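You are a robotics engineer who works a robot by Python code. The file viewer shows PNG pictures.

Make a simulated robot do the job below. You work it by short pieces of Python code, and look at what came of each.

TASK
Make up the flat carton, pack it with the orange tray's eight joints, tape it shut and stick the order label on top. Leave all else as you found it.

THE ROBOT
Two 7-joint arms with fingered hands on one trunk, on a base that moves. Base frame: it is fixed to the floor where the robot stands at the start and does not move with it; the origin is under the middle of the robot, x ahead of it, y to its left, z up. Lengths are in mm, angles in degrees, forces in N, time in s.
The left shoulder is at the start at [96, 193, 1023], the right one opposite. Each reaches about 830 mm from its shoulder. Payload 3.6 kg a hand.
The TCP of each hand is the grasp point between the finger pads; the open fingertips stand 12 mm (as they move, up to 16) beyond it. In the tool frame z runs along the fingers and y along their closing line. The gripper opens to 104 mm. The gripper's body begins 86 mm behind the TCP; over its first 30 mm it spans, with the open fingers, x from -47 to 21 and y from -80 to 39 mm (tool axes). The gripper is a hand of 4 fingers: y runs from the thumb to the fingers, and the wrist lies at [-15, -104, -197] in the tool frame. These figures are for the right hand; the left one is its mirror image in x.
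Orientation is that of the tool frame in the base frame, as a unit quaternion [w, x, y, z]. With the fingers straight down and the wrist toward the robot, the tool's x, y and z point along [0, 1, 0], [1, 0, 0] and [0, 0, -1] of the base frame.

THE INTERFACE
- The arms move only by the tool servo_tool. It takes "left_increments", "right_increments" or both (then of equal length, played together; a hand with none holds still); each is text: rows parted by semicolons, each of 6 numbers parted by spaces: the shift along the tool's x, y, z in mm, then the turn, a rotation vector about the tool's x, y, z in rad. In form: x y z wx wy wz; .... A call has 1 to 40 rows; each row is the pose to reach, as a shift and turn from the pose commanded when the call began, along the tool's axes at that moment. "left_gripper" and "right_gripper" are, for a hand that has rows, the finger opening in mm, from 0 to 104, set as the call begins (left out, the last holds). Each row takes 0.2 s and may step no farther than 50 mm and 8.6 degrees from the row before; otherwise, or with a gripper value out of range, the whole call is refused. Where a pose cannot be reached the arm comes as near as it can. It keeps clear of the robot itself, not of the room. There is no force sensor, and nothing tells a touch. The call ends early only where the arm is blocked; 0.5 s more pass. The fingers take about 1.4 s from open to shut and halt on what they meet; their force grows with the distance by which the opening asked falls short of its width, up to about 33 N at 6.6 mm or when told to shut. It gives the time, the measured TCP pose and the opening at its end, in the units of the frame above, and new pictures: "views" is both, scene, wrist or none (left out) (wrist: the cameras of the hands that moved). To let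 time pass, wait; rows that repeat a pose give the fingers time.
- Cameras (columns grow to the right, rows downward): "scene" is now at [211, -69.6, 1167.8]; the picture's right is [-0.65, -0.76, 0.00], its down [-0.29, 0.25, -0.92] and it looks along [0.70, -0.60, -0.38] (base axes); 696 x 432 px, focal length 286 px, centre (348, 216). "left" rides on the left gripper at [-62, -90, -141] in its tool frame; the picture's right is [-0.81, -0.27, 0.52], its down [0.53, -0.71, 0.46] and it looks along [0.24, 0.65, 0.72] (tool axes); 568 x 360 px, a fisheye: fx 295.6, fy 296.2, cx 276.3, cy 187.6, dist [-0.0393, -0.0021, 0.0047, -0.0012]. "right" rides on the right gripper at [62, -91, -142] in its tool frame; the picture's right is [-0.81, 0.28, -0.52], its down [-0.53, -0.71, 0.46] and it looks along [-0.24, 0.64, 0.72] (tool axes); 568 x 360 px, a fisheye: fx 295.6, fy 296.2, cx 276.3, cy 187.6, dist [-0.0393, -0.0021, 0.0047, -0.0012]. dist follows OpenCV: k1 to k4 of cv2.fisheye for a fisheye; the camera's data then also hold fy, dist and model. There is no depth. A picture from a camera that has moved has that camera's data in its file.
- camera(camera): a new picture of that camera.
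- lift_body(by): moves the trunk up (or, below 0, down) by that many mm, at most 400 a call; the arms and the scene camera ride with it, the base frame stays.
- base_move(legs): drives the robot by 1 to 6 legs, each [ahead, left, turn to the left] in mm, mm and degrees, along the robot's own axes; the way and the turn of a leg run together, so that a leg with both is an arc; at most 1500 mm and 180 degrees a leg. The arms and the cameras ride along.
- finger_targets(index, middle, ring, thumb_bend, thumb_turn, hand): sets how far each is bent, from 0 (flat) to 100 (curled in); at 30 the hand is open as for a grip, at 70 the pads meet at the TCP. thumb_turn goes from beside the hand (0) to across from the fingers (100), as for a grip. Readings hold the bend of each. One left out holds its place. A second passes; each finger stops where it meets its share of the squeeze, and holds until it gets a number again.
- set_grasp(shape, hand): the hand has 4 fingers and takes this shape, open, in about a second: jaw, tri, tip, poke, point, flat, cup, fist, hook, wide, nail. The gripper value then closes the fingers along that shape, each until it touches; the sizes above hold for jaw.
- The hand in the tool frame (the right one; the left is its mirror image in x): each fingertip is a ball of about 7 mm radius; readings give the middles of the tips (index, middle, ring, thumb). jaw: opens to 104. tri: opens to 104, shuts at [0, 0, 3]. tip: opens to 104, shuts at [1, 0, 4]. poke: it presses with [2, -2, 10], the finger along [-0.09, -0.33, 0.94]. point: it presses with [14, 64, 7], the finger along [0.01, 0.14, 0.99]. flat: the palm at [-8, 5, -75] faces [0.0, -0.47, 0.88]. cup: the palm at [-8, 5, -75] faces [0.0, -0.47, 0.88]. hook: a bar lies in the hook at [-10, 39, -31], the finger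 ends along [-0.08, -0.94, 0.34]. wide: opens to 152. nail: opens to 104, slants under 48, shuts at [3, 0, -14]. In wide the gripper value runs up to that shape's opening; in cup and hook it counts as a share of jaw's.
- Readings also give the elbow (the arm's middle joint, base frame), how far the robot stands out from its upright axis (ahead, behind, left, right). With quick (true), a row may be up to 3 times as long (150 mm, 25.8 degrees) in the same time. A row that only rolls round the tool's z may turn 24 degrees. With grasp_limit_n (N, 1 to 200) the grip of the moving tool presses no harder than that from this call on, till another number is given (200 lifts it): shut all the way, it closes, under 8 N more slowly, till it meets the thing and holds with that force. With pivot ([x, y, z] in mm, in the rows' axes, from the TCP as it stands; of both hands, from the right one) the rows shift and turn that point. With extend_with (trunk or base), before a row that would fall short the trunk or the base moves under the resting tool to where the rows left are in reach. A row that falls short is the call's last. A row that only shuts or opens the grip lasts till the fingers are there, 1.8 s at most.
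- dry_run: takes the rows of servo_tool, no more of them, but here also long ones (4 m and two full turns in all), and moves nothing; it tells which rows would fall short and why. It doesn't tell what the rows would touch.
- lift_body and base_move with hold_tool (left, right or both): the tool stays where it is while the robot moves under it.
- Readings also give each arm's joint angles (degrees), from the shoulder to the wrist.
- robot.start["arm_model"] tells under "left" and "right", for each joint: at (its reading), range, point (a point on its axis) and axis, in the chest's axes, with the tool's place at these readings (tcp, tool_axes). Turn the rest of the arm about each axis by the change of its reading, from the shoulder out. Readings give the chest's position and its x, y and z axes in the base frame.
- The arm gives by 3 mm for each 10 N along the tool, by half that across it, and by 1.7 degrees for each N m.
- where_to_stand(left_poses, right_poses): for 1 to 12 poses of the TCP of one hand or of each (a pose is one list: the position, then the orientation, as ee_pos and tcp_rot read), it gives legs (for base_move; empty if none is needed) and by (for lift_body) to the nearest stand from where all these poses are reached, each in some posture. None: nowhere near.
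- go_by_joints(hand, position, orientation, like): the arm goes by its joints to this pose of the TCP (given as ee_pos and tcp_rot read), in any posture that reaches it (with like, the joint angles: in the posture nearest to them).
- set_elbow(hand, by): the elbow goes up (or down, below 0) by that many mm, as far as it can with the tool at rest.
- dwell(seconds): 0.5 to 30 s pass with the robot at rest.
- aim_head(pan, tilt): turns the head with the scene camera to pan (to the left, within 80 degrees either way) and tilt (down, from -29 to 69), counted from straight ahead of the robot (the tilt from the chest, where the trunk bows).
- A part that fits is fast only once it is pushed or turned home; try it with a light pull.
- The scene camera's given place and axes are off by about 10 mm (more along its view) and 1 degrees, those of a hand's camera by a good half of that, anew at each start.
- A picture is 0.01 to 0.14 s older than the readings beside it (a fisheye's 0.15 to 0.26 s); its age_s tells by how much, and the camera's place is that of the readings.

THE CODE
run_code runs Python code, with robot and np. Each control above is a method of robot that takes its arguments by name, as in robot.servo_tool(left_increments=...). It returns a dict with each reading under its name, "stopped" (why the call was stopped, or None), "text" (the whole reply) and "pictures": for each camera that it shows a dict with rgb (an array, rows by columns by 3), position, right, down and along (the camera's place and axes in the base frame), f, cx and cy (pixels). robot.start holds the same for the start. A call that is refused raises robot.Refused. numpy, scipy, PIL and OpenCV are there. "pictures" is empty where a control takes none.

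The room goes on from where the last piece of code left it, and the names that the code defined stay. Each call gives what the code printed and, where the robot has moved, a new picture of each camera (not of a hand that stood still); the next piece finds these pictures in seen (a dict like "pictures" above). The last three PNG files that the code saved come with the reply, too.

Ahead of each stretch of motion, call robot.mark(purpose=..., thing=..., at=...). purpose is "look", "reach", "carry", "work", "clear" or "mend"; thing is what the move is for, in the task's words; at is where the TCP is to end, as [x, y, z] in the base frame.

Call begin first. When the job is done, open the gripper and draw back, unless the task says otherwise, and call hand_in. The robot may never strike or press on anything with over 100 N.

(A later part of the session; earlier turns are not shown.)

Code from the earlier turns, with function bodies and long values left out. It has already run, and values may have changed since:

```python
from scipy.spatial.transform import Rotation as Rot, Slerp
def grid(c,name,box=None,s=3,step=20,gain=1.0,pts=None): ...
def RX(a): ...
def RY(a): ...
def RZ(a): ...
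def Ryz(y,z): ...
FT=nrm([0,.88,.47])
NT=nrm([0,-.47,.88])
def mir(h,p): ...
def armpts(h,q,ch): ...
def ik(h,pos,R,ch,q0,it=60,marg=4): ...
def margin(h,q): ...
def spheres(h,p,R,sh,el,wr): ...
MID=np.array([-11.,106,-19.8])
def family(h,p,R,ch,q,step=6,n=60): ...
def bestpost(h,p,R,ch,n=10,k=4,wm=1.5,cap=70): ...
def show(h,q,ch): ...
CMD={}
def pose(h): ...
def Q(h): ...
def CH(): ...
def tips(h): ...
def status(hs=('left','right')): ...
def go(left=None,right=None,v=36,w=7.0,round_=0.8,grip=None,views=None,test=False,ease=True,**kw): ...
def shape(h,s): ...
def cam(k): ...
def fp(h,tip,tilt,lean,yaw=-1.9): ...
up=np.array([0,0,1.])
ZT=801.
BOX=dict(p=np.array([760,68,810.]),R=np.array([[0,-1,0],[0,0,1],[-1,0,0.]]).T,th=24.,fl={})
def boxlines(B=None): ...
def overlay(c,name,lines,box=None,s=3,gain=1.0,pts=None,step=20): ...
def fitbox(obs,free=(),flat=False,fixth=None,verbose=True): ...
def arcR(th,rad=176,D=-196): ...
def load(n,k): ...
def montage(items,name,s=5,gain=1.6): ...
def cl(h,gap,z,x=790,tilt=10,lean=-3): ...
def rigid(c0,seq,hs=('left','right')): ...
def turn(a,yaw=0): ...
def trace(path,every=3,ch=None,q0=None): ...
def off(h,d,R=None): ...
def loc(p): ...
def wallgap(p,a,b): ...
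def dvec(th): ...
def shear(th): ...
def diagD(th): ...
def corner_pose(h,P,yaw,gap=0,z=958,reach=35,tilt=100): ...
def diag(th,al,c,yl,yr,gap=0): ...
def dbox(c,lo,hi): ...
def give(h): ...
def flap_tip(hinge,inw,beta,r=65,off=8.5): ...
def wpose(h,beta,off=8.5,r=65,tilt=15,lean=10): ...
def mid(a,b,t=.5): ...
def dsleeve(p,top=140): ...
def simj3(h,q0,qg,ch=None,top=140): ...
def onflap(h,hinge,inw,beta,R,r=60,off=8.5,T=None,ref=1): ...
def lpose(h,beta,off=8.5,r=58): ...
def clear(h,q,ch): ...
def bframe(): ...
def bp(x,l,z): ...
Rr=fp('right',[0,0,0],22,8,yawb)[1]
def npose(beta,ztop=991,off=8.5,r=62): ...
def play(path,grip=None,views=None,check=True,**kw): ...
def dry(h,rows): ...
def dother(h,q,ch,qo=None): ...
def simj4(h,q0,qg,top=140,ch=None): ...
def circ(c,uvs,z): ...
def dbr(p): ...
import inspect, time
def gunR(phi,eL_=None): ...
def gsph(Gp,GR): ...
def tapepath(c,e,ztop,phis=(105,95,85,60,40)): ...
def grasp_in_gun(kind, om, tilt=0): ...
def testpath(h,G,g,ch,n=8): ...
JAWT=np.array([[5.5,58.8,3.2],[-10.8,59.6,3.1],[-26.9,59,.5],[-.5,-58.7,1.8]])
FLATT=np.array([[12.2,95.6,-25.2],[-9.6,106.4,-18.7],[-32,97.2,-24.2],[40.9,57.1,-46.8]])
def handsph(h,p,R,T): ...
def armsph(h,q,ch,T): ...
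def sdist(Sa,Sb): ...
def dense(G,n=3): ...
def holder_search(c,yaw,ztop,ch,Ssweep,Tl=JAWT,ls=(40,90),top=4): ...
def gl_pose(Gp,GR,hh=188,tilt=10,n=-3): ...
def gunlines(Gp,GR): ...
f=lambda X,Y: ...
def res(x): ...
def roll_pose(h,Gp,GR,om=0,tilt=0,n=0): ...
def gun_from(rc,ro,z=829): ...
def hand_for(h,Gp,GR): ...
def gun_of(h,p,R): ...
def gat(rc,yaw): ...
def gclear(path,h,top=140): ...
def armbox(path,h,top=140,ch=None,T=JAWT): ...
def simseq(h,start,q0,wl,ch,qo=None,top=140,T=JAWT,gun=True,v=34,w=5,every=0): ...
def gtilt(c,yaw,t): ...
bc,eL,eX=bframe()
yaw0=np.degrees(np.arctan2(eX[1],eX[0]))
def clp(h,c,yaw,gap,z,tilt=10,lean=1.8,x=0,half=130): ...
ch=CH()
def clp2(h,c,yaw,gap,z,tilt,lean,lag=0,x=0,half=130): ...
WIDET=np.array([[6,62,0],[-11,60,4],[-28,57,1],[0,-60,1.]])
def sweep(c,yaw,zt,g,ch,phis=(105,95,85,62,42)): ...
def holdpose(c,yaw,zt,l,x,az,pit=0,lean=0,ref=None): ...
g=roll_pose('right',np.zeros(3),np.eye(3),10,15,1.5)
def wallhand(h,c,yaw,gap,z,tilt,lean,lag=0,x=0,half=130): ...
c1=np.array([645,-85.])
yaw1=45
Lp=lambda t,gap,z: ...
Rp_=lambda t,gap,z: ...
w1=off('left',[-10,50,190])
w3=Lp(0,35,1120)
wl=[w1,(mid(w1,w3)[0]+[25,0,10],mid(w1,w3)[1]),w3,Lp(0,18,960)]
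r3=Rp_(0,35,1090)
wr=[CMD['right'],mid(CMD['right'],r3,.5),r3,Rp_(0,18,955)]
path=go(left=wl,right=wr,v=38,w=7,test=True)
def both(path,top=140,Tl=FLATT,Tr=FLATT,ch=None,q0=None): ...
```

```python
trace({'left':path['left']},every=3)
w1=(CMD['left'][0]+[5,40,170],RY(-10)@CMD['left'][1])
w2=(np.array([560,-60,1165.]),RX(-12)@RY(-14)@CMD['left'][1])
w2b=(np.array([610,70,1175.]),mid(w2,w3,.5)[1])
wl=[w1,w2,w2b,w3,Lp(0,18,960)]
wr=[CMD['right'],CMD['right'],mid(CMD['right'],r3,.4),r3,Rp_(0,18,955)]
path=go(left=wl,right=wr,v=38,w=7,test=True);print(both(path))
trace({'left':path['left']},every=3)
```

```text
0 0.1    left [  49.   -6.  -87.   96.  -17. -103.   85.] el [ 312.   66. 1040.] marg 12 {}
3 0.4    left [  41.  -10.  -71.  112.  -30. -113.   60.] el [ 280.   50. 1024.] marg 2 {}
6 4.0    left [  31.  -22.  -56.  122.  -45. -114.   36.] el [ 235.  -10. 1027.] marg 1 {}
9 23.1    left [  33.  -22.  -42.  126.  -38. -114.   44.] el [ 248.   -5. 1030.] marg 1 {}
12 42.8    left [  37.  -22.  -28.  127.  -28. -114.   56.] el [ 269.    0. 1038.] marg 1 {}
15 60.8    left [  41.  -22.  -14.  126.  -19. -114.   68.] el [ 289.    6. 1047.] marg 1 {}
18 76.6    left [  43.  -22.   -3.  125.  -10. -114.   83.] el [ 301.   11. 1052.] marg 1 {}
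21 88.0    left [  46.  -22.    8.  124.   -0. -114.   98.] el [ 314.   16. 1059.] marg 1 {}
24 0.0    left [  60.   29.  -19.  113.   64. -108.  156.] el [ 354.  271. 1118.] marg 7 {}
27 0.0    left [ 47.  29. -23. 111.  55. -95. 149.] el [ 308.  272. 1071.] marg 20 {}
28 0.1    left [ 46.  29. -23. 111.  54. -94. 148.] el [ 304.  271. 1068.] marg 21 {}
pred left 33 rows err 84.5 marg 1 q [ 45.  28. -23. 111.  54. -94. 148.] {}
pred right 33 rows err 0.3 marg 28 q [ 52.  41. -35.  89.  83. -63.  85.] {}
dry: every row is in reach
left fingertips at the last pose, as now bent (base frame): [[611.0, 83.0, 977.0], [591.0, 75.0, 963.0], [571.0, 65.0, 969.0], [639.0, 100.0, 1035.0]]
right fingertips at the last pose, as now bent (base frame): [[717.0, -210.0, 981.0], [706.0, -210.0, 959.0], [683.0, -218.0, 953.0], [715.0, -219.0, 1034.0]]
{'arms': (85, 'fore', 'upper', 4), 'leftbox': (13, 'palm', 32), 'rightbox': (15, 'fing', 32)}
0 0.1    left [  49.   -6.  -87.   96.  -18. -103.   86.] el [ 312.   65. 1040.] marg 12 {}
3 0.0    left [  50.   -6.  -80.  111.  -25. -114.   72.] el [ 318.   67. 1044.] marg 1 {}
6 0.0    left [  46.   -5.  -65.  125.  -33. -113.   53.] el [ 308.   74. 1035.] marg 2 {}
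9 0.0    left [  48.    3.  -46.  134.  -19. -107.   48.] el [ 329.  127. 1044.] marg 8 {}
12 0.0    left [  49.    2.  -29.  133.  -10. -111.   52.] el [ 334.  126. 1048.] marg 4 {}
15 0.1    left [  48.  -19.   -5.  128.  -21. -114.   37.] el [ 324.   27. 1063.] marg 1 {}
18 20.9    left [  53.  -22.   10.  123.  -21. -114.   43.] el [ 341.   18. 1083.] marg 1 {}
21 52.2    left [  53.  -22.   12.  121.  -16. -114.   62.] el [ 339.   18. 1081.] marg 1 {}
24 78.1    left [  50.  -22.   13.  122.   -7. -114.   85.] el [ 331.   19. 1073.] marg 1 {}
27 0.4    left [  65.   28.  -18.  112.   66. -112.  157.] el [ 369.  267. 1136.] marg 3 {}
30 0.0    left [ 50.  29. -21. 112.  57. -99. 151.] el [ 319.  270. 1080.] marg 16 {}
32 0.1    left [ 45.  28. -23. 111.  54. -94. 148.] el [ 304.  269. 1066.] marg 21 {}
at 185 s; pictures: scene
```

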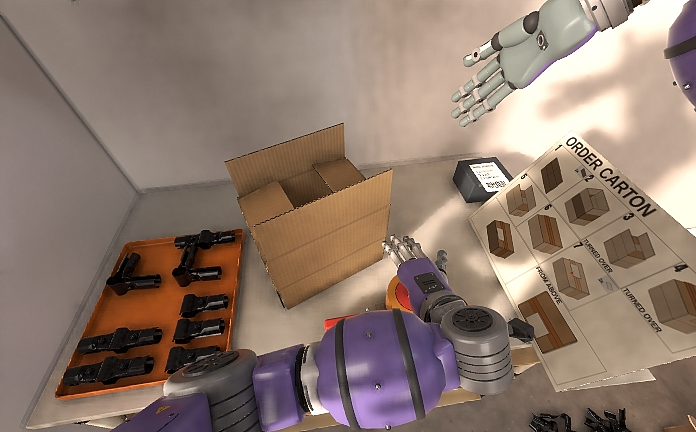

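```python
w1=(CMD['left'][0]+[0,40,160],RY(-22)@CMD['left'][1])
w2=(np.array([540,-40,1150.]),RX(-15)@RY(-30)@CMD['left'][1])
w3=wallhand('left',bc,yaw0,40,1105,35,25,0,x=-8)
w2b=(np.array([575,90,1165.]),mid(w2,w3,.5)[1])
wl=[w1,w2,w2b,w3,Lp(0,18,960)]
path=go(left=wl,right=wr,v=38,w=7.5,test=True);print(both(path))
trace({'left':path['left']},every=4)
```

```text
pred left 32 rows err 9.3 marg 1 q [ 44.  25. -19. 111.  51. -97. 145.] {}
pred right 32 rows err 0.3 marg 28 q [ 52.  41. -35.  89.  83. -63.  85.] {}
dry: left hand would fall short: row 13, 14, 15, 16, 17 (row 13: joint 4 at its end (1 is at the shoulder); short by 9.0 mm and 4.0 degrees; another posture of the arm reaches the last pose; with extend_with the robot looks for a place from which the rows are in reach)
left fingertips at the last pose, as now bent (base frame): [[611.0, 83.0, 977.0], [591.0, 75.0, 963.0], [571.0, 65.0, 969.0], [639.0, 100.0, 1035.0]]
right fingertips at the last pose, as now bent (base frame): [[717.0, -210.0, 981.0], [706.0, -210.0, 959.0], [683.0, -218.0, 953.0], [715.0, -219.0, 1034.0]]
{'arms': (93, 'fore', 'upper', 4), 'leftbox': (13, 'palm', 31), 'rightbox': (15, 'fing', 31)}
0 0.1    left [  49.   -6.  -87.   96.  -19. -103.   86.] el [ 311.   66. 1039.] marg 12 {}
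4 0.0    left [  49.   -4.  -86.  116.  -40. -114.   70.] el [ 315.   77. 1040.] marg 1 {}
8 0.0    left [  53.   15.  -73.  137.  -35. -106.   72.] el [ 335.  186. 1056.] marg 7 {}
12 6.5    left [ 50.  30. -51. 143. -14. -98.  88.] el [ 314.  266. 1072.] marg 1 {}
16 2.2    left [ 43.  44. -28. 143.  16. -87. 110.] el [ 270.  334. 1096.] marg 1 {'lwall': (94, 'fore'), 'sill': (75, 'fore')}
20 0.4    left [ 37.  42. -12. 140.  35. -85. 125.] el [ 252.  334. 1084.] marg 4 {'lwall': (94, 'fore'), 'sill': (68, 'fore')}
24 0.0    left [ 34.  33.  -4. 140.  46. -88. 143.] el [ 254.  299. 1054.] marg 4 {'sill': (89, 'fore')}
28 0.0    left [ 38.  28. -11. 127.  50. -94. 148.] el [ 275.  271. 1048.] marg 17 {}
31 0.2    left [ 44.  25. -19. 111.  51. -97. 145.] el [ 302.  253. 1056.] marg 18 {}
at 185 s; pictures: scene
```

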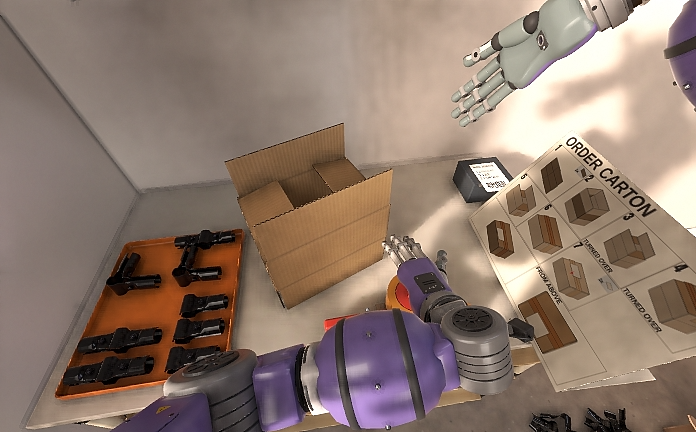

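```python
w2=(np.array([590,-50,1150.]),RX(-15)@RY(-28)@CMD['left'][1])
w3=wallhand('left',bc,yaw0,40,1105,35,22,0,x=10)
w2b=(np.array([625,85,1165.]),mid(w2,w3,.5)[1])
wl=[w1,w2,w2b,w3,Lp(0,18,960)]
path=go(left=wl,right=wr,v=40,w=7.5,test=True);W=both(path);print(W)
print([round(min(dsleeve(p+R@mir('left',t)) for t in FLATT)) for p,R in path['left']])
```

```text
pred left 31 rows err 0.4 marg 1 q [  41.   11.   -7.  111.   39. -108.  134.] {}
pred right 31 rows err 0.4 marg 28 q [ 52.  41. -35.  89.  83. -63.  85.] {}
dry: every row is in reach
left fingertips at the last pose, as now bent (base frame): [[611.0, 83.0, 977.0], [591.0, 75.0, 963.0], [571.0, 65.0, 969.0], [639.0, 100.0, 1035.0]]
right fingertips at the last pose, as now bent (base frame): [[717.0, -210.0, 981.0], [706.0, -210.0, 959.0], [683.0, -218.0, 953.0], [715.0, -219.0, 1034.0]]
{'arms': (94, 'fore', 'upper', 4), 'leftbox': (13, 'palm', 30), 'rightbox': (15, 'fing', 30)}
[49, 49, 51, 54, 71, 81, 89, 104, 119, 132, 135, 127, 118, 109, 104, 103, 105, 109, 107, 100, 93, 85, 77, 68, 59, 47, 39, 34, 28, 24, 23]
at 185 s; pictures: scene
```

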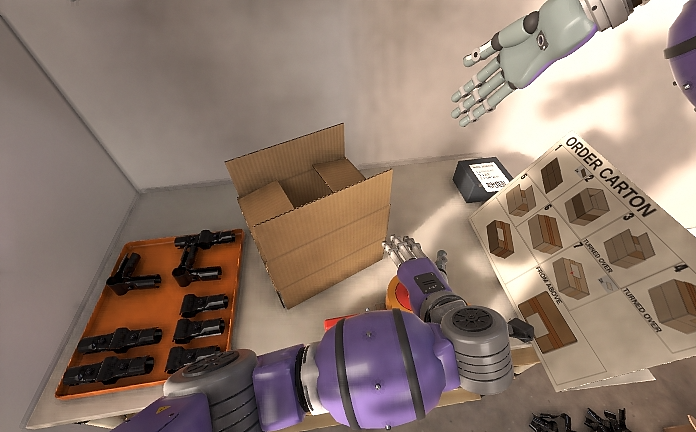

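```python
play(path);status()
cS=cam('scene');overlay(cS,'/tmp/b.png',boxlines(),box=(180,90,440,350),s=4,gain=1.2,pts=list(tips('left'))+list(tips('right')))
for h in('left','right'): print(h,[round(float(abs((t-bc)@eL)-130),1) for t in tips(h)])
```

```text
left tcp [ 607.5   21.7 1052. ] err [1.1 1.9 0.6] rot [-0.2 -0.1  0.1] q [  41.   16.  -10.  111.   44. -105.  138.] el [297.6, 208.3, 1035.4] w 0.0 {}
right tcp [ 642.8 -170.5 1037.4] err [0.6 0.5 1.6] rot [ 0.1 -0.2 -0.1] q [ 52.  41. -34.  90.  83. -63.  85.] el [304.9, -447.6, 1112.3] w 0.0 {}
t 191.9 base [105.5, -65.5, 0.1] chest [112.5, -63.0, 1292.1]
left [27.0, 24.1, 25.1, 32.6]
right [26.5, 23.0, 22.8, 33.8]
at 192 s; pictures: scene, right, left, b.png
```

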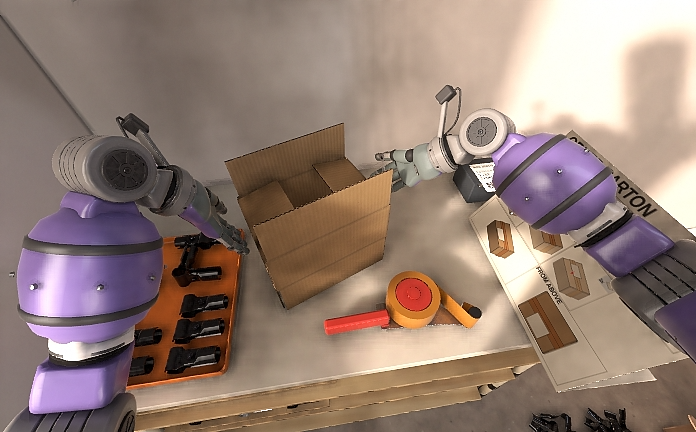

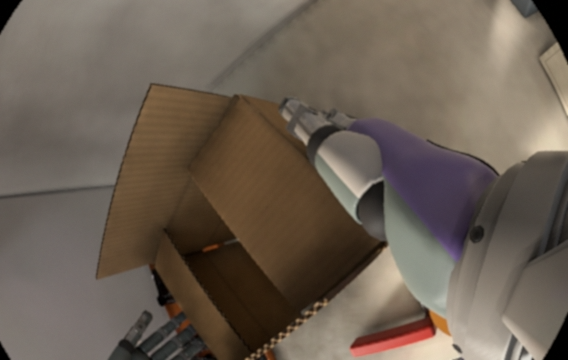

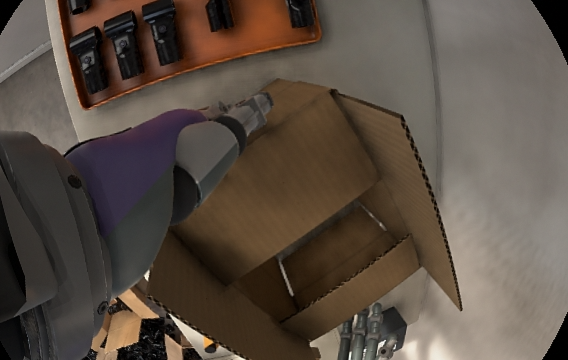

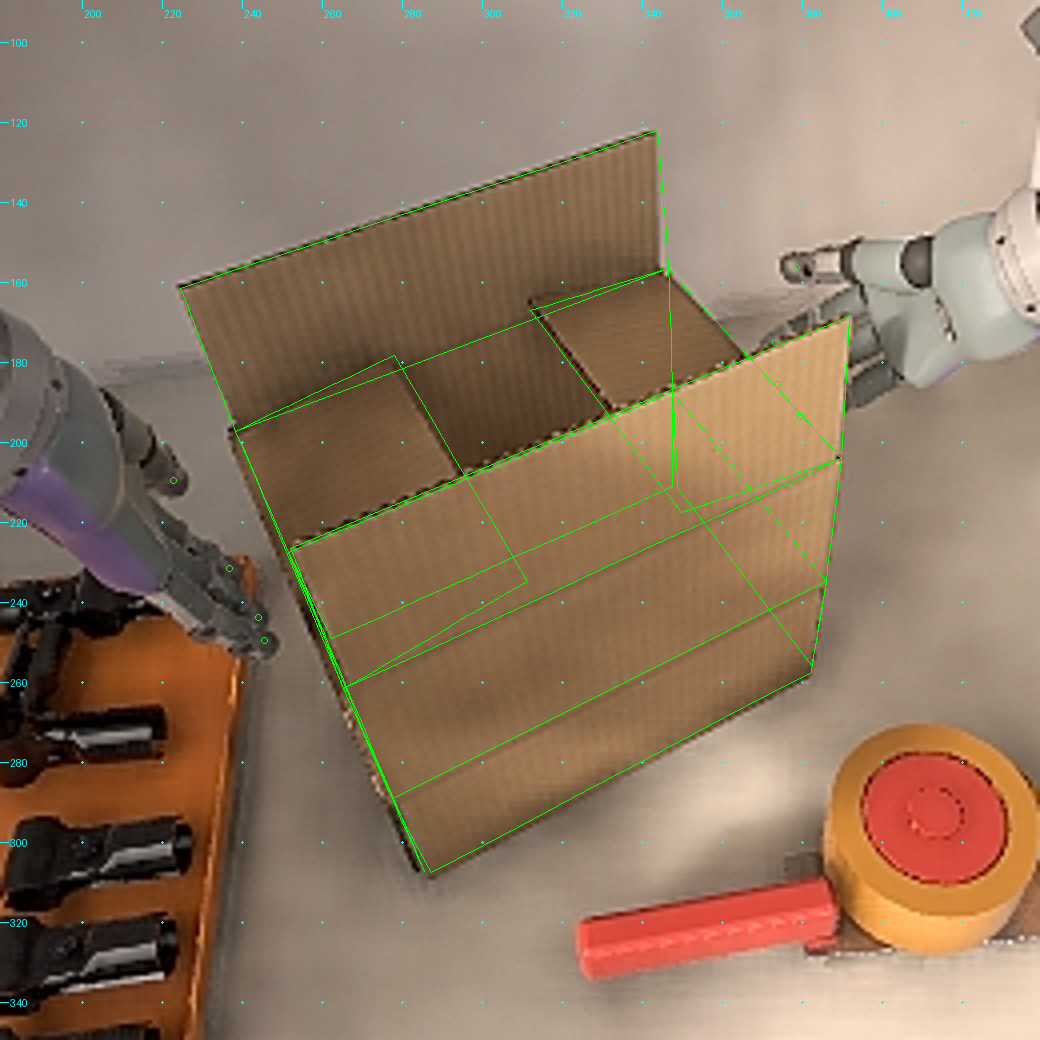

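```python
Lp=lambda t,gap,z:wallhand('left',bc[:2]*(1-t)+c1*t,yaw0*(1-t)+yaw1*t,gap,z,10,6,7*t,x=-4)
Rp_=lambda t,gap,z:wallhand('right',bc[:2]*(1-t)+c1*t,yaw0*(1-t)+yaw1*t,gap,z,38,7,-3*t)
e0={h:pose(h)[0]-CMD[h][0] for h in('left','right')}
robot.mark(purpose='work',thing='carton',at=[float(x) for x in Lp(1,0,960)[0]])
go(left=[Lp(0,0.5,960)],right=[Rp_(0,1.5,955)],v=8);status()
for h in('left','right'): print(h,round((pose(h)[0]-CMD[h][0]-e0[h])@eL,1),[round(float(abs((t-bc)@eL)-130),1) for t in tips(h)])
ts=np.linspace(0,1,6)
path=go(left=[Lp(t,.5,968) for t in ts]+[Lp(1,.5,960)],right=[Rp_(t,1.5,963) for t in ts]+[Rp_(1,1.5,955)],v=14,w=3.5,test=True)
```

```text
left tcp [ 616.7    7.  1053.4] err [0.6 2.2 2. ] rot [ 0.1 -0.1  0.1] q [  43.   14.  -12.  109.   42. -104.  139.] el [312.5, 199.7, 1041.0] w 0.0 {}
right tcp [ 639.2 -158.1 1038. ] err [ 2.7 -2.7  2.2] rot [-0.2 -0.4 -0.2] q [ 52.  40. -35.  92.  80. -63.  88.] el [307.1, -447.9, 1109.5] w 0.0 {}
t 193.3 base [105.5, -65.5, 0.1] chest [112.4, -63.1, 1292.1]
left 0.5 [10.4, 7.5, 9.6, 15.8]
right -3.6 [14.0, 13.4, 10.9, 21.0]
pred left 12 rows err 0.5 marg 6 q [  37.    7.  -22.  123.   22. -108.  162.] {}
pred right 12 rows err 0.3 marg 27 q [ 75.  23. -40.  40.  94. -88.  40.] {}
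dry: every row is in reach
left fingertips at the last pose, as now bent (base frame): [[562.0, 23.0, 977.0], [547.0, 9.0, 962.0], [529.0, -4.0, 968.0], [574.0, 40.0, 1026.0]]
right fingertips at the last pose, as now bent (base frame): [[755.0, -176.0, 982.0], [747.0, -183.0, 958.0], [731.0, -200.0, 952.0], [757.0, -185.0, 1034.0]]
at 193 s; pictures: scene, right, left
```

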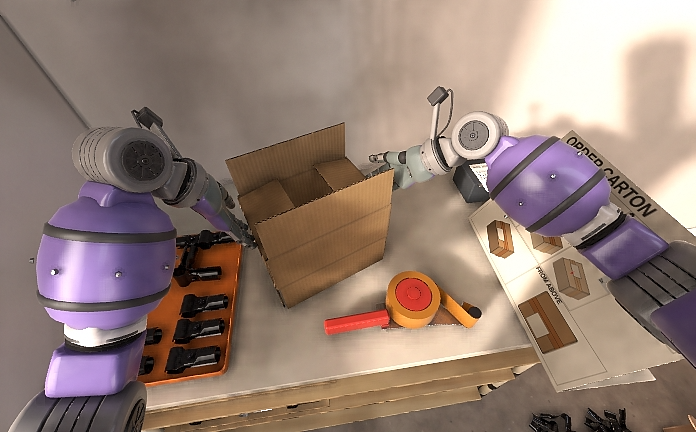

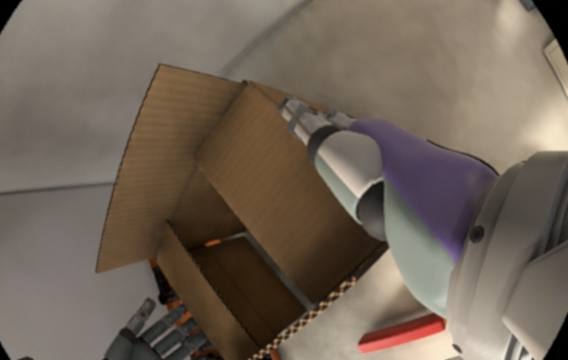

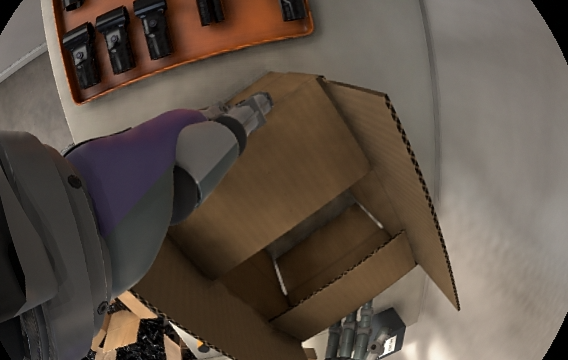

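```python
play(path);status()
def boxat(c,yaw):
    BOX['R']=RZ(yaw)@np.array([[0,-1,0],[-1,0,0],[0,0,-1.]]);BOX['th']=90.;BOX['p']=np.array([c[0],c[1],941])+RZ(yaw)@np.array([90,130,0])
boxat(c1-3*np.array([-.707,.707]),45)
cS=cam('scene');overlay(cS,'/tmp/b.png',boxlines(),box=(180,90,440,350),s=4,gain=1.2,pts=list(tips('left'))+list(tips('right')))
```

```text
left tcp [ 580.1  -39.3 1054.6] err [1.7 0.1 3.2] rot [0.2 0.4 0.3] q [  40.   12.  -26.  123.   28. -106.  169.] el [293.7, 183.6, 1025.5] w 0.0 {}
right tcp [ 673.7 -175.6 1039.5] err [ 3.6 -0.2  3.7] rot [-0.3 -0.8 -0.3] q [ 75.  24. -39.  42.  93. -88.  40.] el [401.1, -364.7, 1170.2] w 0.0 {}
t 196.2 base [105.5, -65.5, 0.1] chest [113.8, -64.0, 1292.6]
at 196 s; pictures: scene, right, left, b.png
```

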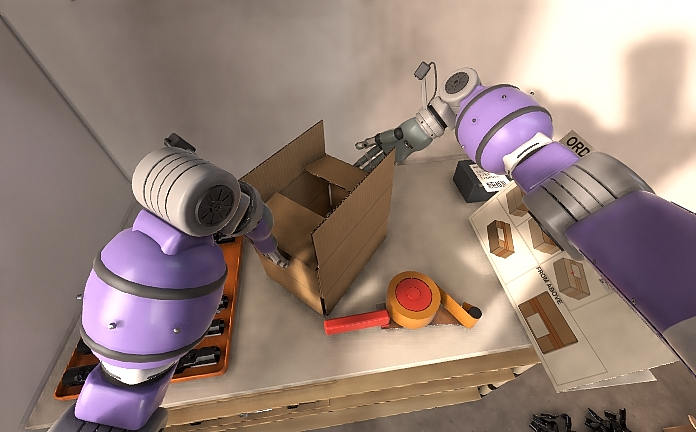

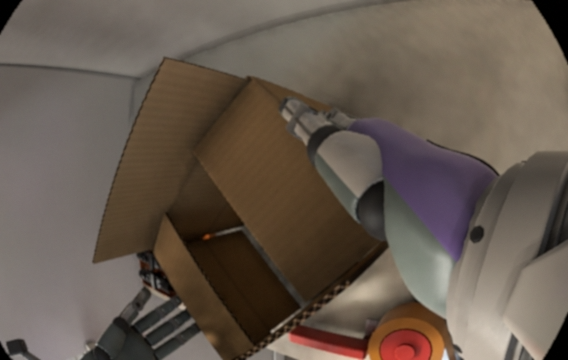

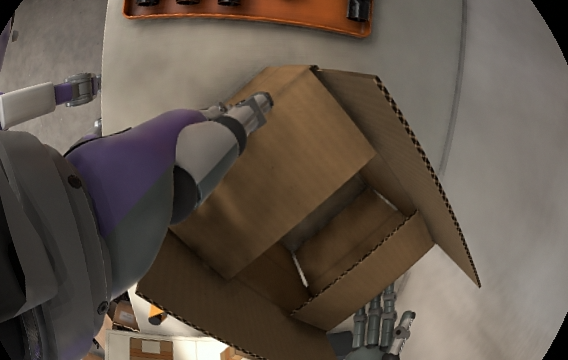

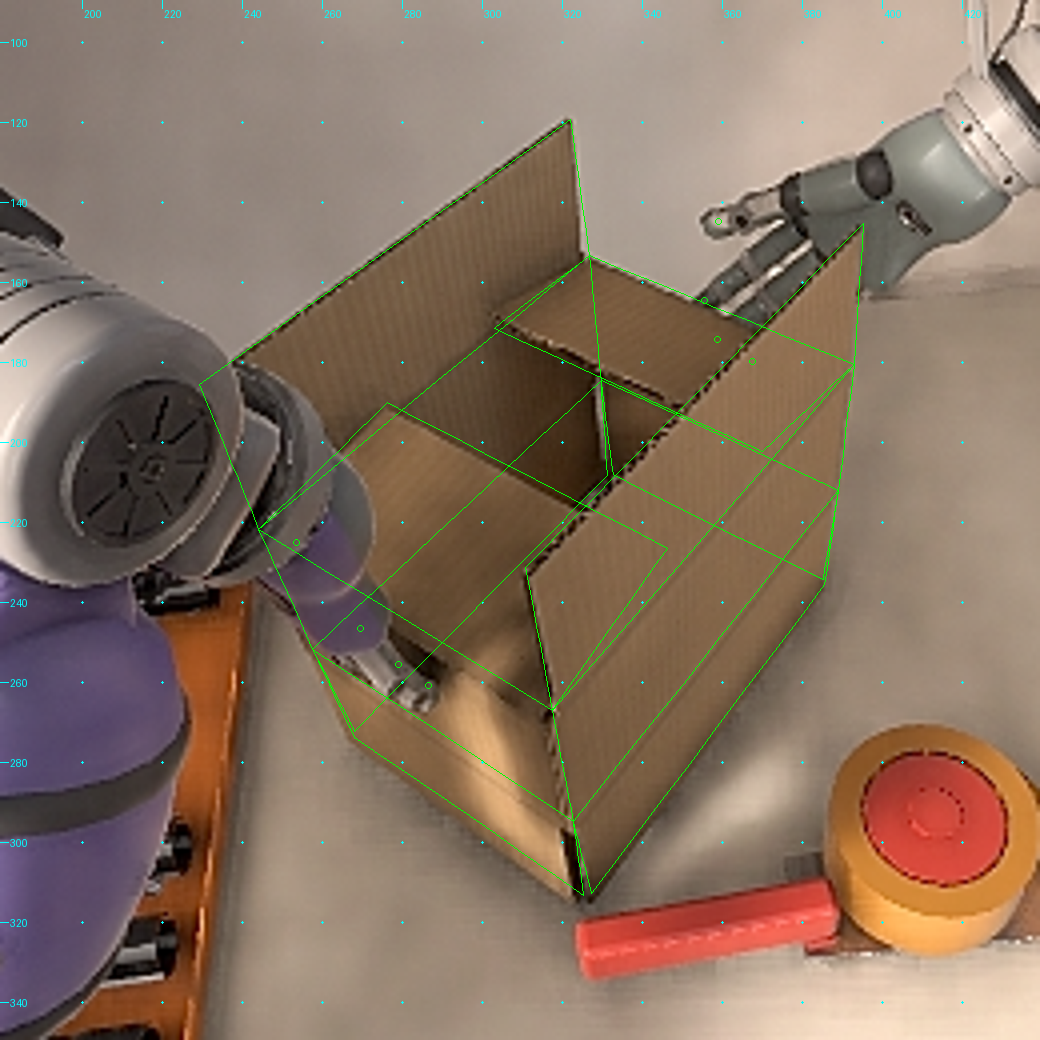

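```python
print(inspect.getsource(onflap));print(MID,FT,NT)
Rb0=RZ(yaw0).T@Rr;print('finger dir',np.round(Rb0@FT,2),'palm normal',np.round(Rb0@NT,2))
bc,eL,eX=bframe();print(np.round(bc),np.round(eL,2))
ch=CH();Rh=Ryz(-eL,-up)
for q in bestpost('left',bp(30,0,995),Rh,ch,n=6,k=3): show('left',q,ch)
print('hover');q,e=ik('left',bp(30,10,1100),Rh,ch,np.array([50,20,-30,110,50,-100,40.]));print(e);show('left',q,ch)
Rr=RZ(45)@Rb0
for b in (0,45,90):
    p,R=npose(b);q,e=ik('right',p,R,ch,Q('right'));print(b,np.round(p),round(e),end='');show('right',q,ch)
```

```text
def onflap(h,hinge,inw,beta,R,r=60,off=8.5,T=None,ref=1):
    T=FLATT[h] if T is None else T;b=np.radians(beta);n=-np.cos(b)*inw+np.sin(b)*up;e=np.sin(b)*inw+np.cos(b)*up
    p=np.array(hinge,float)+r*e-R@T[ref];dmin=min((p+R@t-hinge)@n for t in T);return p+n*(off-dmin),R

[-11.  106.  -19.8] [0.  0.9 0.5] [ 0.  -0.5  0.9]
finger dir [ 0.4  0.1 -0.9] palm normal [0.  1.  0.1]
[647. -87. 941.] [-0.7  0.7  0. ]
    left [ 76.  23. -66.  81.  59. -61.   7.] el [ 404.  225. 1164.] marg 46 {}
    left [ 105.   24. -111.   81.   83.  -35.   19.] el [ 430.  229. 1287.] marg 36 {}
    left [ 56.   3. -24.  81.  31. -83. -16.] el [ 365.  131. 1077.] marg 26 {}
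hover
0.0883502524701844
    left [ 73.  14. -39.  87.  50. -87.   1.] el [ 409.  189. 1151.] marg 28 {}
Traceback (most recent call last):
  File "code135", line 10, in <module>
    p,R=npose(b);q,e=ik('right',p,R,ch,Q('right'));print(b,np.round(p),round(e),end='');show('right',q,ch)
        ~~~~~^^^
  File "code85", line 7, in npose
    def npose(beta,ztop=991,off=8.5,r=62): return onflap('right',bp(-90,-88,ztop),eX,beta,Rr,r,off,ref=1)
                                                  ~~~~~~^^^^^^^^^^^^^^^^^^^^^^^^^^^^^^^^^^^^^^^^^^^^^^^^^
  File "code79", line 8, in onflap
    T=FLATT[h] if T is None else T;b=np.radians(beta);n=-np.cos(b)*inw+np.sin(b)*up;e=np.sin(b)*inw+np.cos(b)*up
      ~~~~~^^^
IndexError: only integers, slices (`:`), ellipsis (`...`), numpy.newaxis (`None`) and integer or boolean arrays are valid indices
at 196 s; pictures: none, as the robot has not moved
```

```python
def onflap(h,hinge,inw,beta,R,r=60,off=8.5,T=None,ref=1):
    T=[mir(h,t) for t in (FLATT if T is None else T)];b=np.radians(beta);n=-np.cos(b)*inw+np.sin(b)*up;e=np.sin(b)*inw+np.cos(b)*up
    p=np.array(hinge,float)+r*e-R@T[ref];dmin=min((p+R@t-hinge)@n for t in T[:3]);return p+n*(off-dmin),R
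Rr=fp('right',[0,0,0],45,7,45)[1]
def npose(beta,ztop=991,off=8.5,r=58,l=-92): return onflap('right',bp(-90,l,ztop),eX,beta,Rr,r,off,ref=1)
def bl(p): return np.round([(p-bp(0,0,0))@eX,(p-bp(0,0,0))@eL,p[2]])
for b in (0,45,90):
    p,R=npose(b);q,e=ik('right',p,R,ch,Q('right'));print(b,[bl(p+R@t).tolist() for t in FLATT],round(e),end='');show('right',q,ch)
hov=(bp(30,8,1085),Rh)
l1=off('left',eL*18+up*15)
l2=(CMD['left'][0]+eL*25+up*110+eX*35,mid(CMD['left'],hov,.25)[1])
wl=[l1,l2,(bp(35,25,1120),mid(CMD['left'],hov,.7)[1]),hov]
n0=npose(0,off=28)
wr=[off('right',-eL*18+up*12),(n0[0]-eL*68+eX*35,n0[1]),(n0[0]-eL*60-eX*8,n0[1]),n0]
path=go(left=wl,right=wr,v=34,w=7.5,test=True);print(both(path,top=50))
def dflaps(p,ztop=991,near=0,far=0):
    q=np.array([(p-bp(0,0,0))@eX,(p-bp(0,0,0))@eL,p[2]-ztop]);ds=[dbox(q,[-91.5,-131.5,ZT-ztop],[91.5,131.5,2])]
    for s,b in((-1,near),(1,far)):
        b=np.radians(b);e=np.array([-s*np.sin(b),np.cos(b)]);d=np.array([q[0]-s*90,q[2]]);ds.append(dbox(np.array([d@e,q[1],d@[e[1],-e[0]]]),[0,-130,-1.5],[90,130,1.5]))
    return min(ds)
def handclr(path,h,T,**k): return [round(min(dflaps(c,**k)-r for c,r,n in handsph(h,p,R,T)+spheres(h,p,R,p,p,p)[-4:])) for p,R in path[h]]
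print(handclr(path,'left',FLATT),handclr(path,'right',FLATT))
```

```text
0 [[-98.0, -96.0, 1073.0], [-105.0, -92.0, 1049.0], [-128.0, -92.0, 1041.0], [-109.0, -103.0, 1124.0]] 0    right [ 53.  49. -25.  92. 106. -83.  62.] el [ 288. -486. 1141.] marg 32 {'card': (81, 'fore')}
45 [[-48.0, -96.0, 1062.0], [-55.0, -92.0, 1038.0], [-78.0, -92.0, 1030.0], [-59.0, -103.0, 1113.0]] 0    right [ 59.  42. -29.  85. 101. -82.  62.] el [ 323. -453. 1135.] marg 33 {}
90 [[-25.0, -96.0, 1032.0], [-32.0, -92.0, 1008.0], [-55.0, -92.0, 1000.0], [-36.0, -103.0, 1083.0]] 0    right [ 59.  38. -32.  79.  98. -80.  58.] el [ 333. -435. 1126.] marg 35 {}
pred left 26 rows err 0.5 marg 3 q [ 79.  21. -53.  86.  59. -77.   6.] {}
pred right 26 rows err 0.5 marg 24 q [ 50.  53. -23.  94. 108. -82.  61.] {}
dry: every row is in reach
left fingertips at the last pose, as now bent (base frame): [[725.0, -136.0, 1113.0], [747.0, -126.0, 1108.0], [757.0, -105.0, 1112.0], [676.0, -128.0, 1135.0]]
right fingertips at the last pose, as now bent (base frame): [[634.0, -238.0, 1075.0], [627.0, -242.0, 1051.0], [609.0, -257.0, 1043.0], [630.0, -251.0, 1127.0]]
{'arms': (114, 'fing', 'fing', 25), 'leftbox': (7, 'fing', 0), 'rightbox': (1, 'fing', 0)}
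[5, 13, 17, 20, 16, 2, 3, 4, 2, 8, 16, 23, 30, 35, 38, 40, 39, 37, 33, 29, 27, 27, 25, 26, 29, 31] [0, 9, 14, 16, 20, 20, 22, 22, 21, 21, 22, 23, 25, 26, 28, 30, 32, 33, 29, 25, 23, 22, 21, 20, 19, 18]
at 196 s; pictures: scene
```

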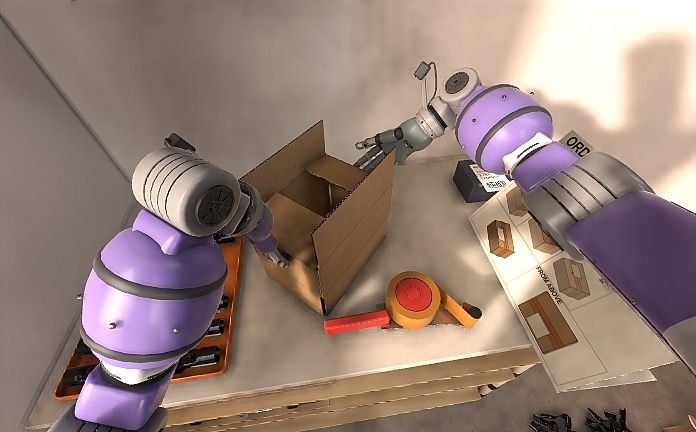

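```python
l1=off('left',eL*20+up*35)
l2=(CMD['left'][0]+eL*38+up*115+eX*15,mid(CMD['left'],hov,.2)[1])
wl=[l1,l2,(bp(30,35,1120),mid(CMD['left'],hov,.7)[1]),hov]
path=go(left=wl,right=wr,v=34,w=7.5,test=True);hc=handclr(path,'left',FLATT);print(hc)
if min(hc[2:])>10:
    robot.mark(purpose='reach',thing='carton flaps',at=[float(x) for x in bp(30,5,995)])
    play(path);shape('left','jaw');status()
    cS=cam('scene');overlay(cS,'/tmp/b.png',boxlines(),box=(180,90,440,350),s=4,gain=1.2,pts=list(tips('left'))+list(tips('right')))
    print([bl(t).tolist() for t in tips('left')])
```

```text
pred left 26 rows err 0.5 marg 1 q [ 79.  22. -54.  86.  59. -76.   7.] {}
pred right 26 rows err 0.5 marg 24 q [ 50.  53. -23.  94. 108. -82.  61.] {}
dry: every row is in reach
left fingertips at the last pose, as now bent (base frame): [[725.0, -136.0, 1113.0], [747.0, -126.0, 1108.0], [757.0, -105.0, 1112.0], [676.0, -128.0, 1135.0]]
right fingertips at the last pose, as now bent (base frame): [[634.0, -238.0, 1075.0], [627.0, -242.0, 1051.0], [609.0, -257.0, 1043.0], [630.0, -251.0, 1127.0]]
[3, 14, 26, 37, 34, 25, 24, 9, 4, 2, 5, 12, 19, 25, 30, 34, 35, 34, 32, 29, 27, 26, 25, 26, 29, 31]
at 196 s; pictures: scene
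```

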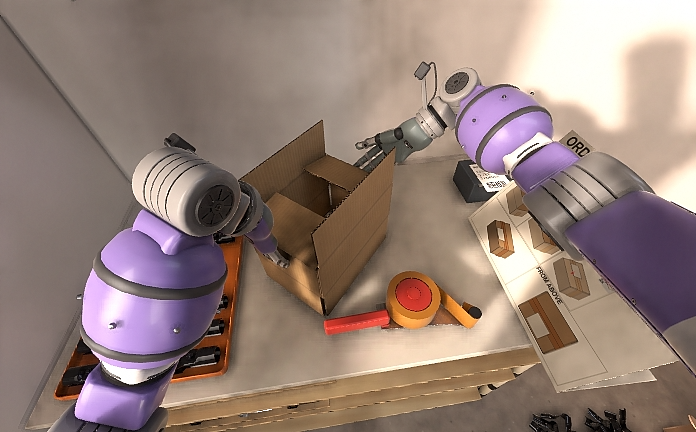

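```python
for i in (0,5,8,10,14,20):
    p,R=path['left'][i];S=handsph('left',p,R,FLATT)+spheres('left',p,R,p,p,p)[-4:];k=np.argmin([dflaps(c)-r for c,r,n in S]);print(i,k,S[k][2],bl(S[k][0]),[bl(p+R@mir('left',t)).tolist() for t in FLATT])
```

```text
0 0 fing [ 17. 143. 983.] [[17.0, 143.0, 983.0], [-3.0, 143.0, 967.0], [-26.0, 147.0, 973.0], [38.0, 146.0, 1031.0]]
5 0 fing [  68.  154. 1092.] [[68.0, 154.0, 1092.0], [55.0, 161.0, 1072.0], [34.0, 174.0, 1072.0], [75.0, 150.0, 1144.0]]
8 4 fing [  90.  125. 1093.] [[95.0, 115.0, 1115.0], [90.0, 125.0, 1093.0], [75.0, 145.0, 1089.0], [90.0, 110.0, 1167.0]]
10 8 fing [  96.  114. 1093.] [[106.0, 80.0, 1120.0], [107.0, 92.0, 1098.0], [96.0, 114.0, 1093.0], [92.0, 77.0, 1171.0]]
14 8 fing [ 122.   44. 1104.] [[109.0, 11.0, 1131.0], [120.0, 20.0, 1110.0], [122.0, 44.0, 1104.0], [81.0, 16.0, 1175.0]]
20 4 fing [  87.  -68. 1116.] [[66.0, -66.0, 1129.0], [87.0, -68.0, 1116.0], [105.0, -50.0, 1116.0], [31.0, -41.0, 1160.0]]
at 196 s; pictures: none, as the robot has not moved
```

```python
l2=(CMD['left'][0]+eL*38+up*130-eX*15,mid(CMD['left'],hov,.2)[1])
wl=[l1,l2,(bp(5,35,1130),mid(CMD['left'],hov,.7)[1]),hov]
path=go(left=wl,right=wr,v=34,w=7.5,test=True);hc=handclr(path,'left',FLATT);print(hc)
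if min(hc[2:])>12:
    robot.mark(purpose='reach',thing='carton flaps',at=[float(x) for x in bp(30,5,995)])
    play(path);shape('left','jaw');status()
    cS=cam('scene');overlay(cS,'/tmp/b.png',boxlines(),box=(180,90,440,350),s=4,gain=1.2,pts=list(tips('left'))+list(tips('right')))
    print([bl(t).tolist() for t in tips('left')])
```

```text
pred left 26 rows err 0.5 marg 1 q [ 81.  23. -58.  86.  62. -74.   8.] {}
pred right 26 rows err 0.5 marg 24 q [ 50.  53. -23.  94. 108. -82.  61.] {}
dry: every row is in reach
left fingertips at the last pose, as now bent (base frame): [[725.0, -136.0, 1113.0], [747.0, -126.0, 1108.0], [757.0, -105.0, 1112.0], [676.0, -128.0, 1135.0]]
right fingertips at the last pose, as now bent (base frame): [[634.0, -238.0, 1075.0], [627.0, -242.0, 1051.0], [609.0, -257.0, 1043.0], [630.0, -251.0, 1127.0]]
[3, 14, 27, 44, 50, 49, 50, 38, 29, 25, 24, 21, 22, 24, 27, 30, 33, 35, 35, 34, 33, 31, 30, 29, 30, 31]
left tcp [ 663.9  -59.4 1087.2] err [1.2 0.9 2.2] rot [ 0.  -0.1  0.2] q [ 84.  24. -61.  86.  64. -72.   9.] el [415.9, 232.4, 1203.7] w 98.0 {}
right tcp [ 547.  -236.6 1124.8] err [1.6 0.4 1.3] rot [-0.1 -0.5 -0.1] q [ 51.  53. -24.  94. 109. -82.  61.] el [273.4, -499.5, 1146.3] w 0.0 {}
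t 202.6 base [105.5, -65.5, 0.1] chest [113.8, -64.0, 1292.5]
[[26.0, -52.0, 1085.0], [43.0, -55.0, 1083.0], [59.0, -56.0, 1089.0], [23.0, 60.0, 1083.0]]
at 203 s; pictures: scene, right, left, b.png
```

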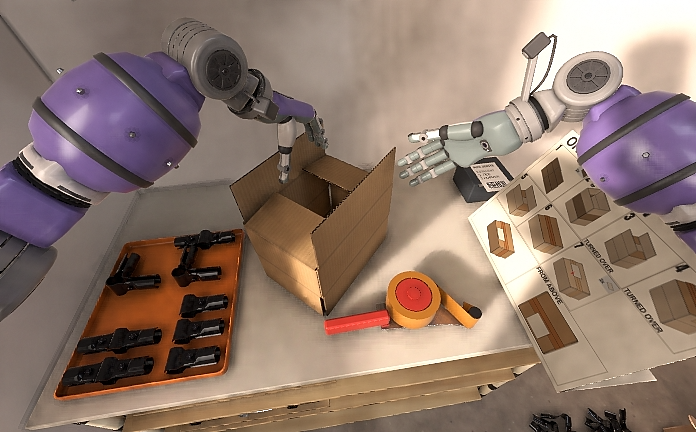

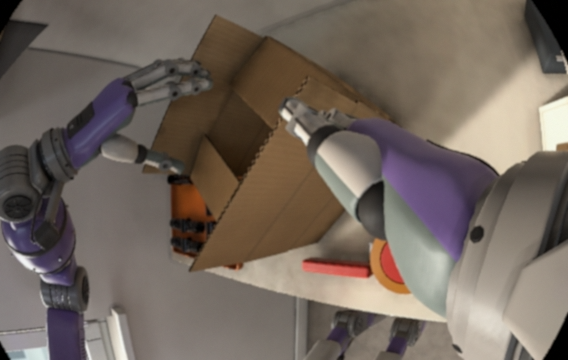

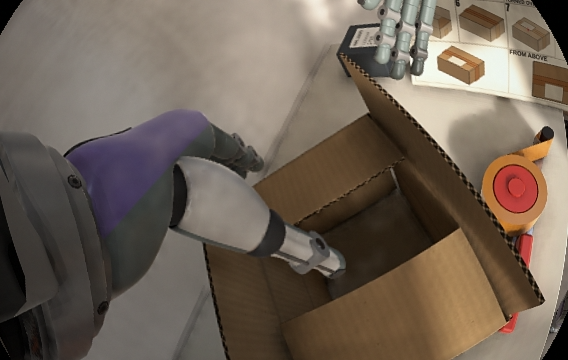

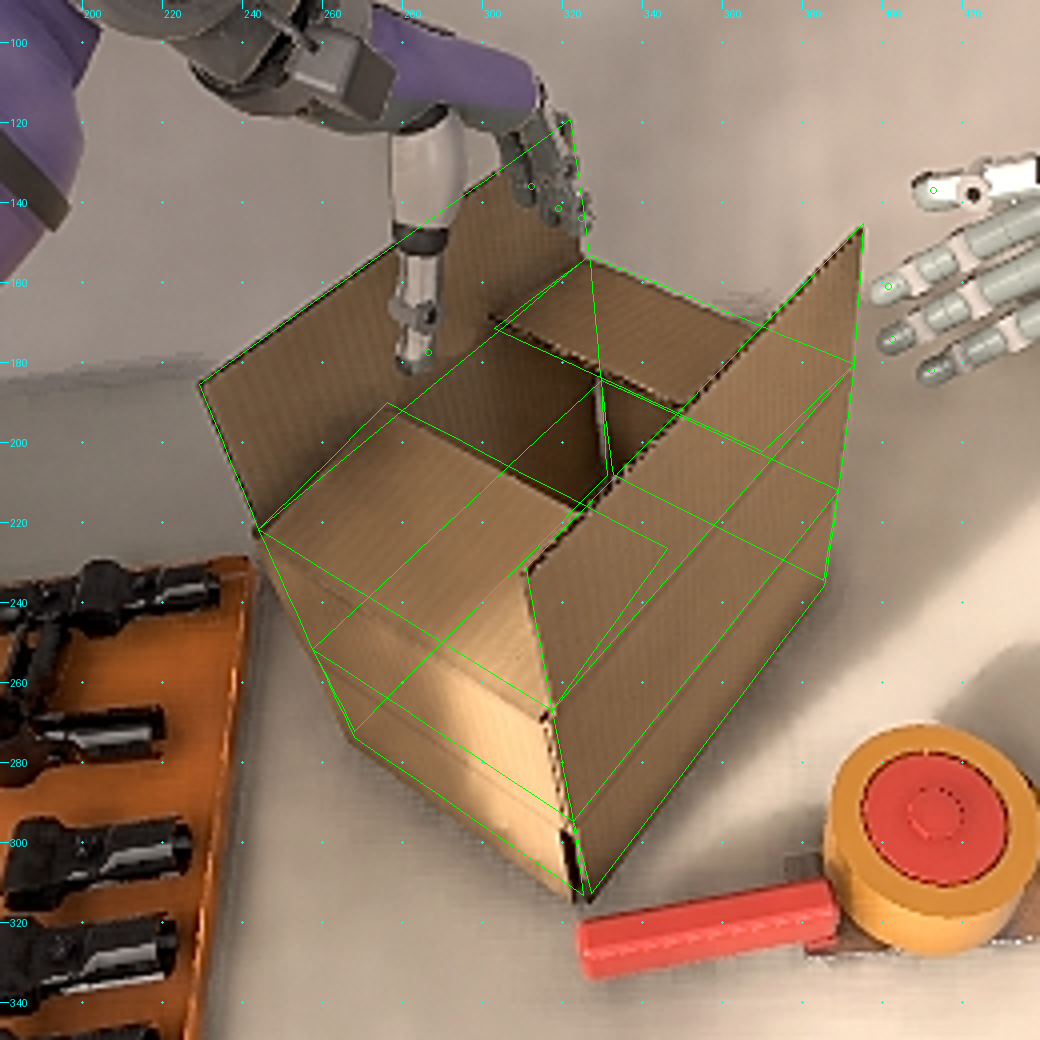

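```python
robot.mark(purpose='work',thing='carton flaps',at=[float(x) for x in npose(90)[0]])
hl=(bp(30,2,993),Rh)
go(left=[hl,hl,hl,hl],right=[npose(0,off=14),npose(0,off=9),npose(20),npose(40)],v=[22,12,12,12],grip={'left':104},round_=.5);status()
print([bl(t).tolist() for t in tips('left')],[bl(t).tolist() for t in tips('right')])
BOX['fl'].update({'AB-':96,'CD-':96,'BC-':40})
cS=cam('scene');overlay(cS,'/tmp/b.png',boxlines(),box=(180,90,440,350),s=4,gain=1.2)
```

```text
left tcp [669.3 -63.5 996.2] err [2.4 1.  3.2] rot [ 0.  -0.1  0.2] q [ 75.  23. -63.  82.  58. -63.   6.] el [403.9, 225.1, 1160.2] w 97.3 {}
right tcp [ 592.7 -192.2 1117.6] err [ 1.1 -1.4  2.2] rot [-0.1 -0.5 -0.3] q [ 59.  43. -30.  86. 102. -81.  62.] el [323.0, -458.7, 1138.7] w 95.8 {}
t 205.4 base [105.5, -65.5, 0.1] chest [113.5, -64.2, 1292.5]
[[26.0, -59.0, 993.0], [43.0, -58.0, 992.0], [61.0, -58.0, 996.0], [33.0, 61.0, 995.0]] [[-53.0, -98.0, 1068.0], [-60.0, -94.0, 1043.0], [-82.0, -94.0, 1034.0], [-64.0, -105.0, 1119.0]]
at 206 s; pictures: scene, right, left, b.png
```

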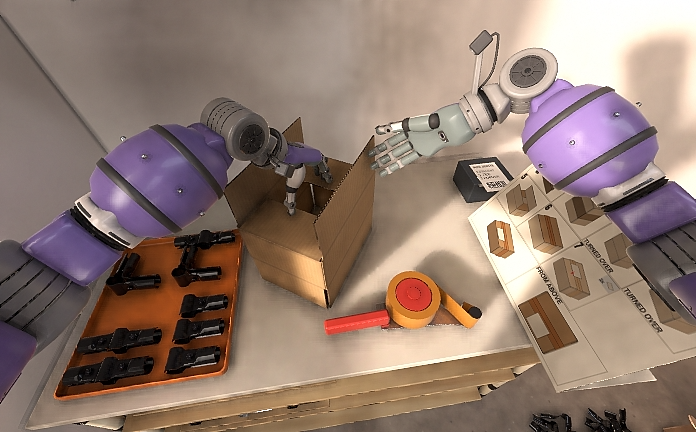

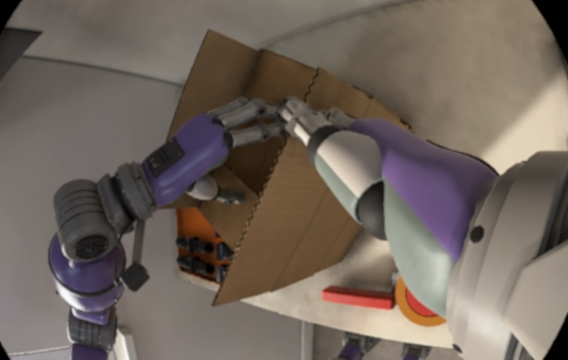

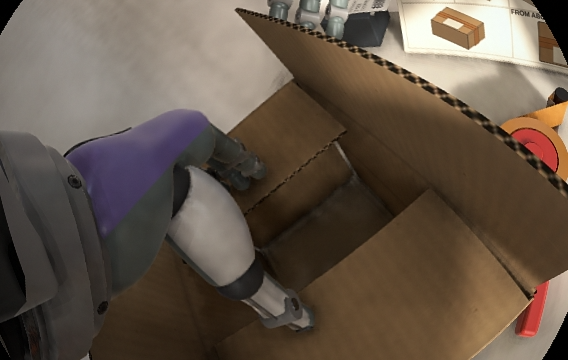

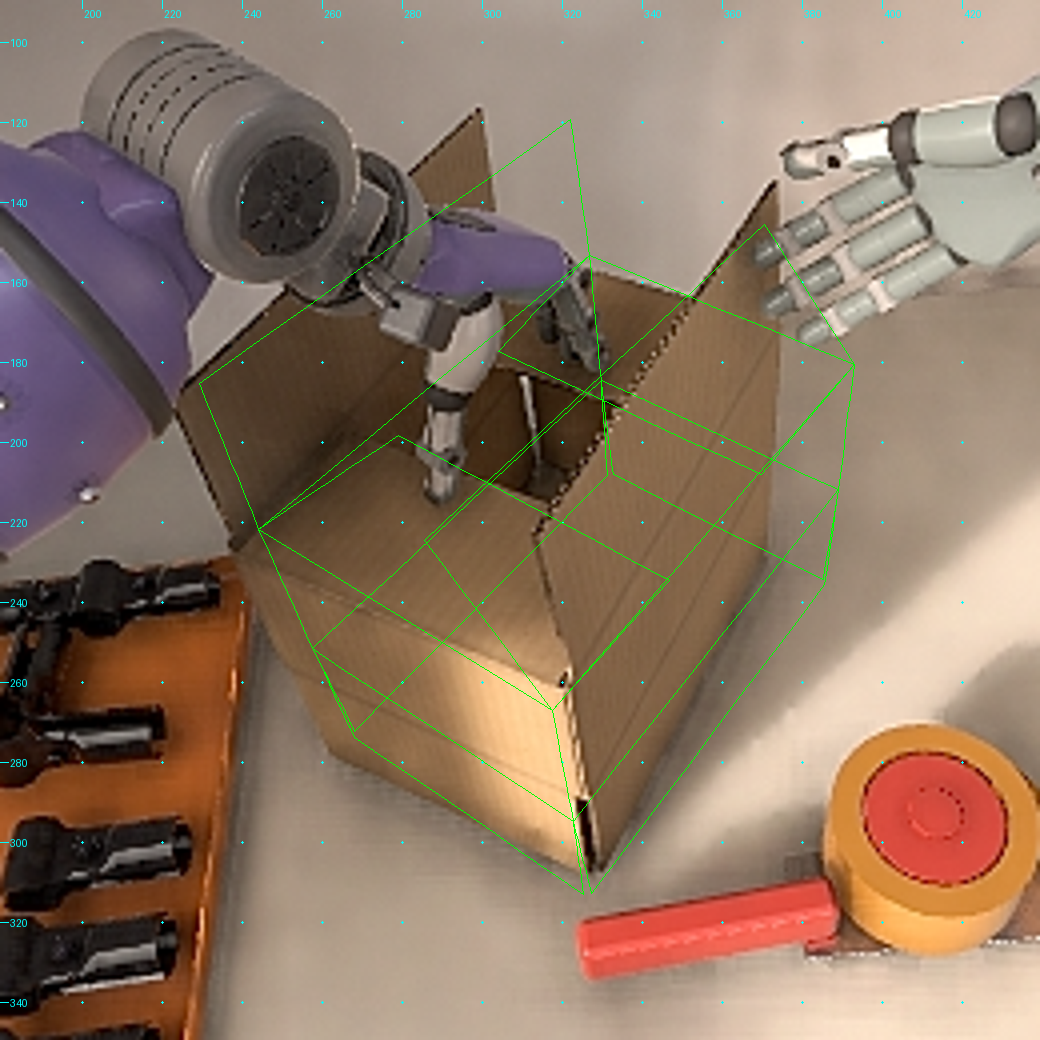

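```python
cL=cam('left');cR=cam('right')
grid(cL,'/tmp/a.png',s=2.4,gain=1.6);grid(cR,'/tmp/c.png',box=(140,10,440,340),s=3.2,gain=1.5)
```

```text
at 208 s; pictures: a.png, c.png
```

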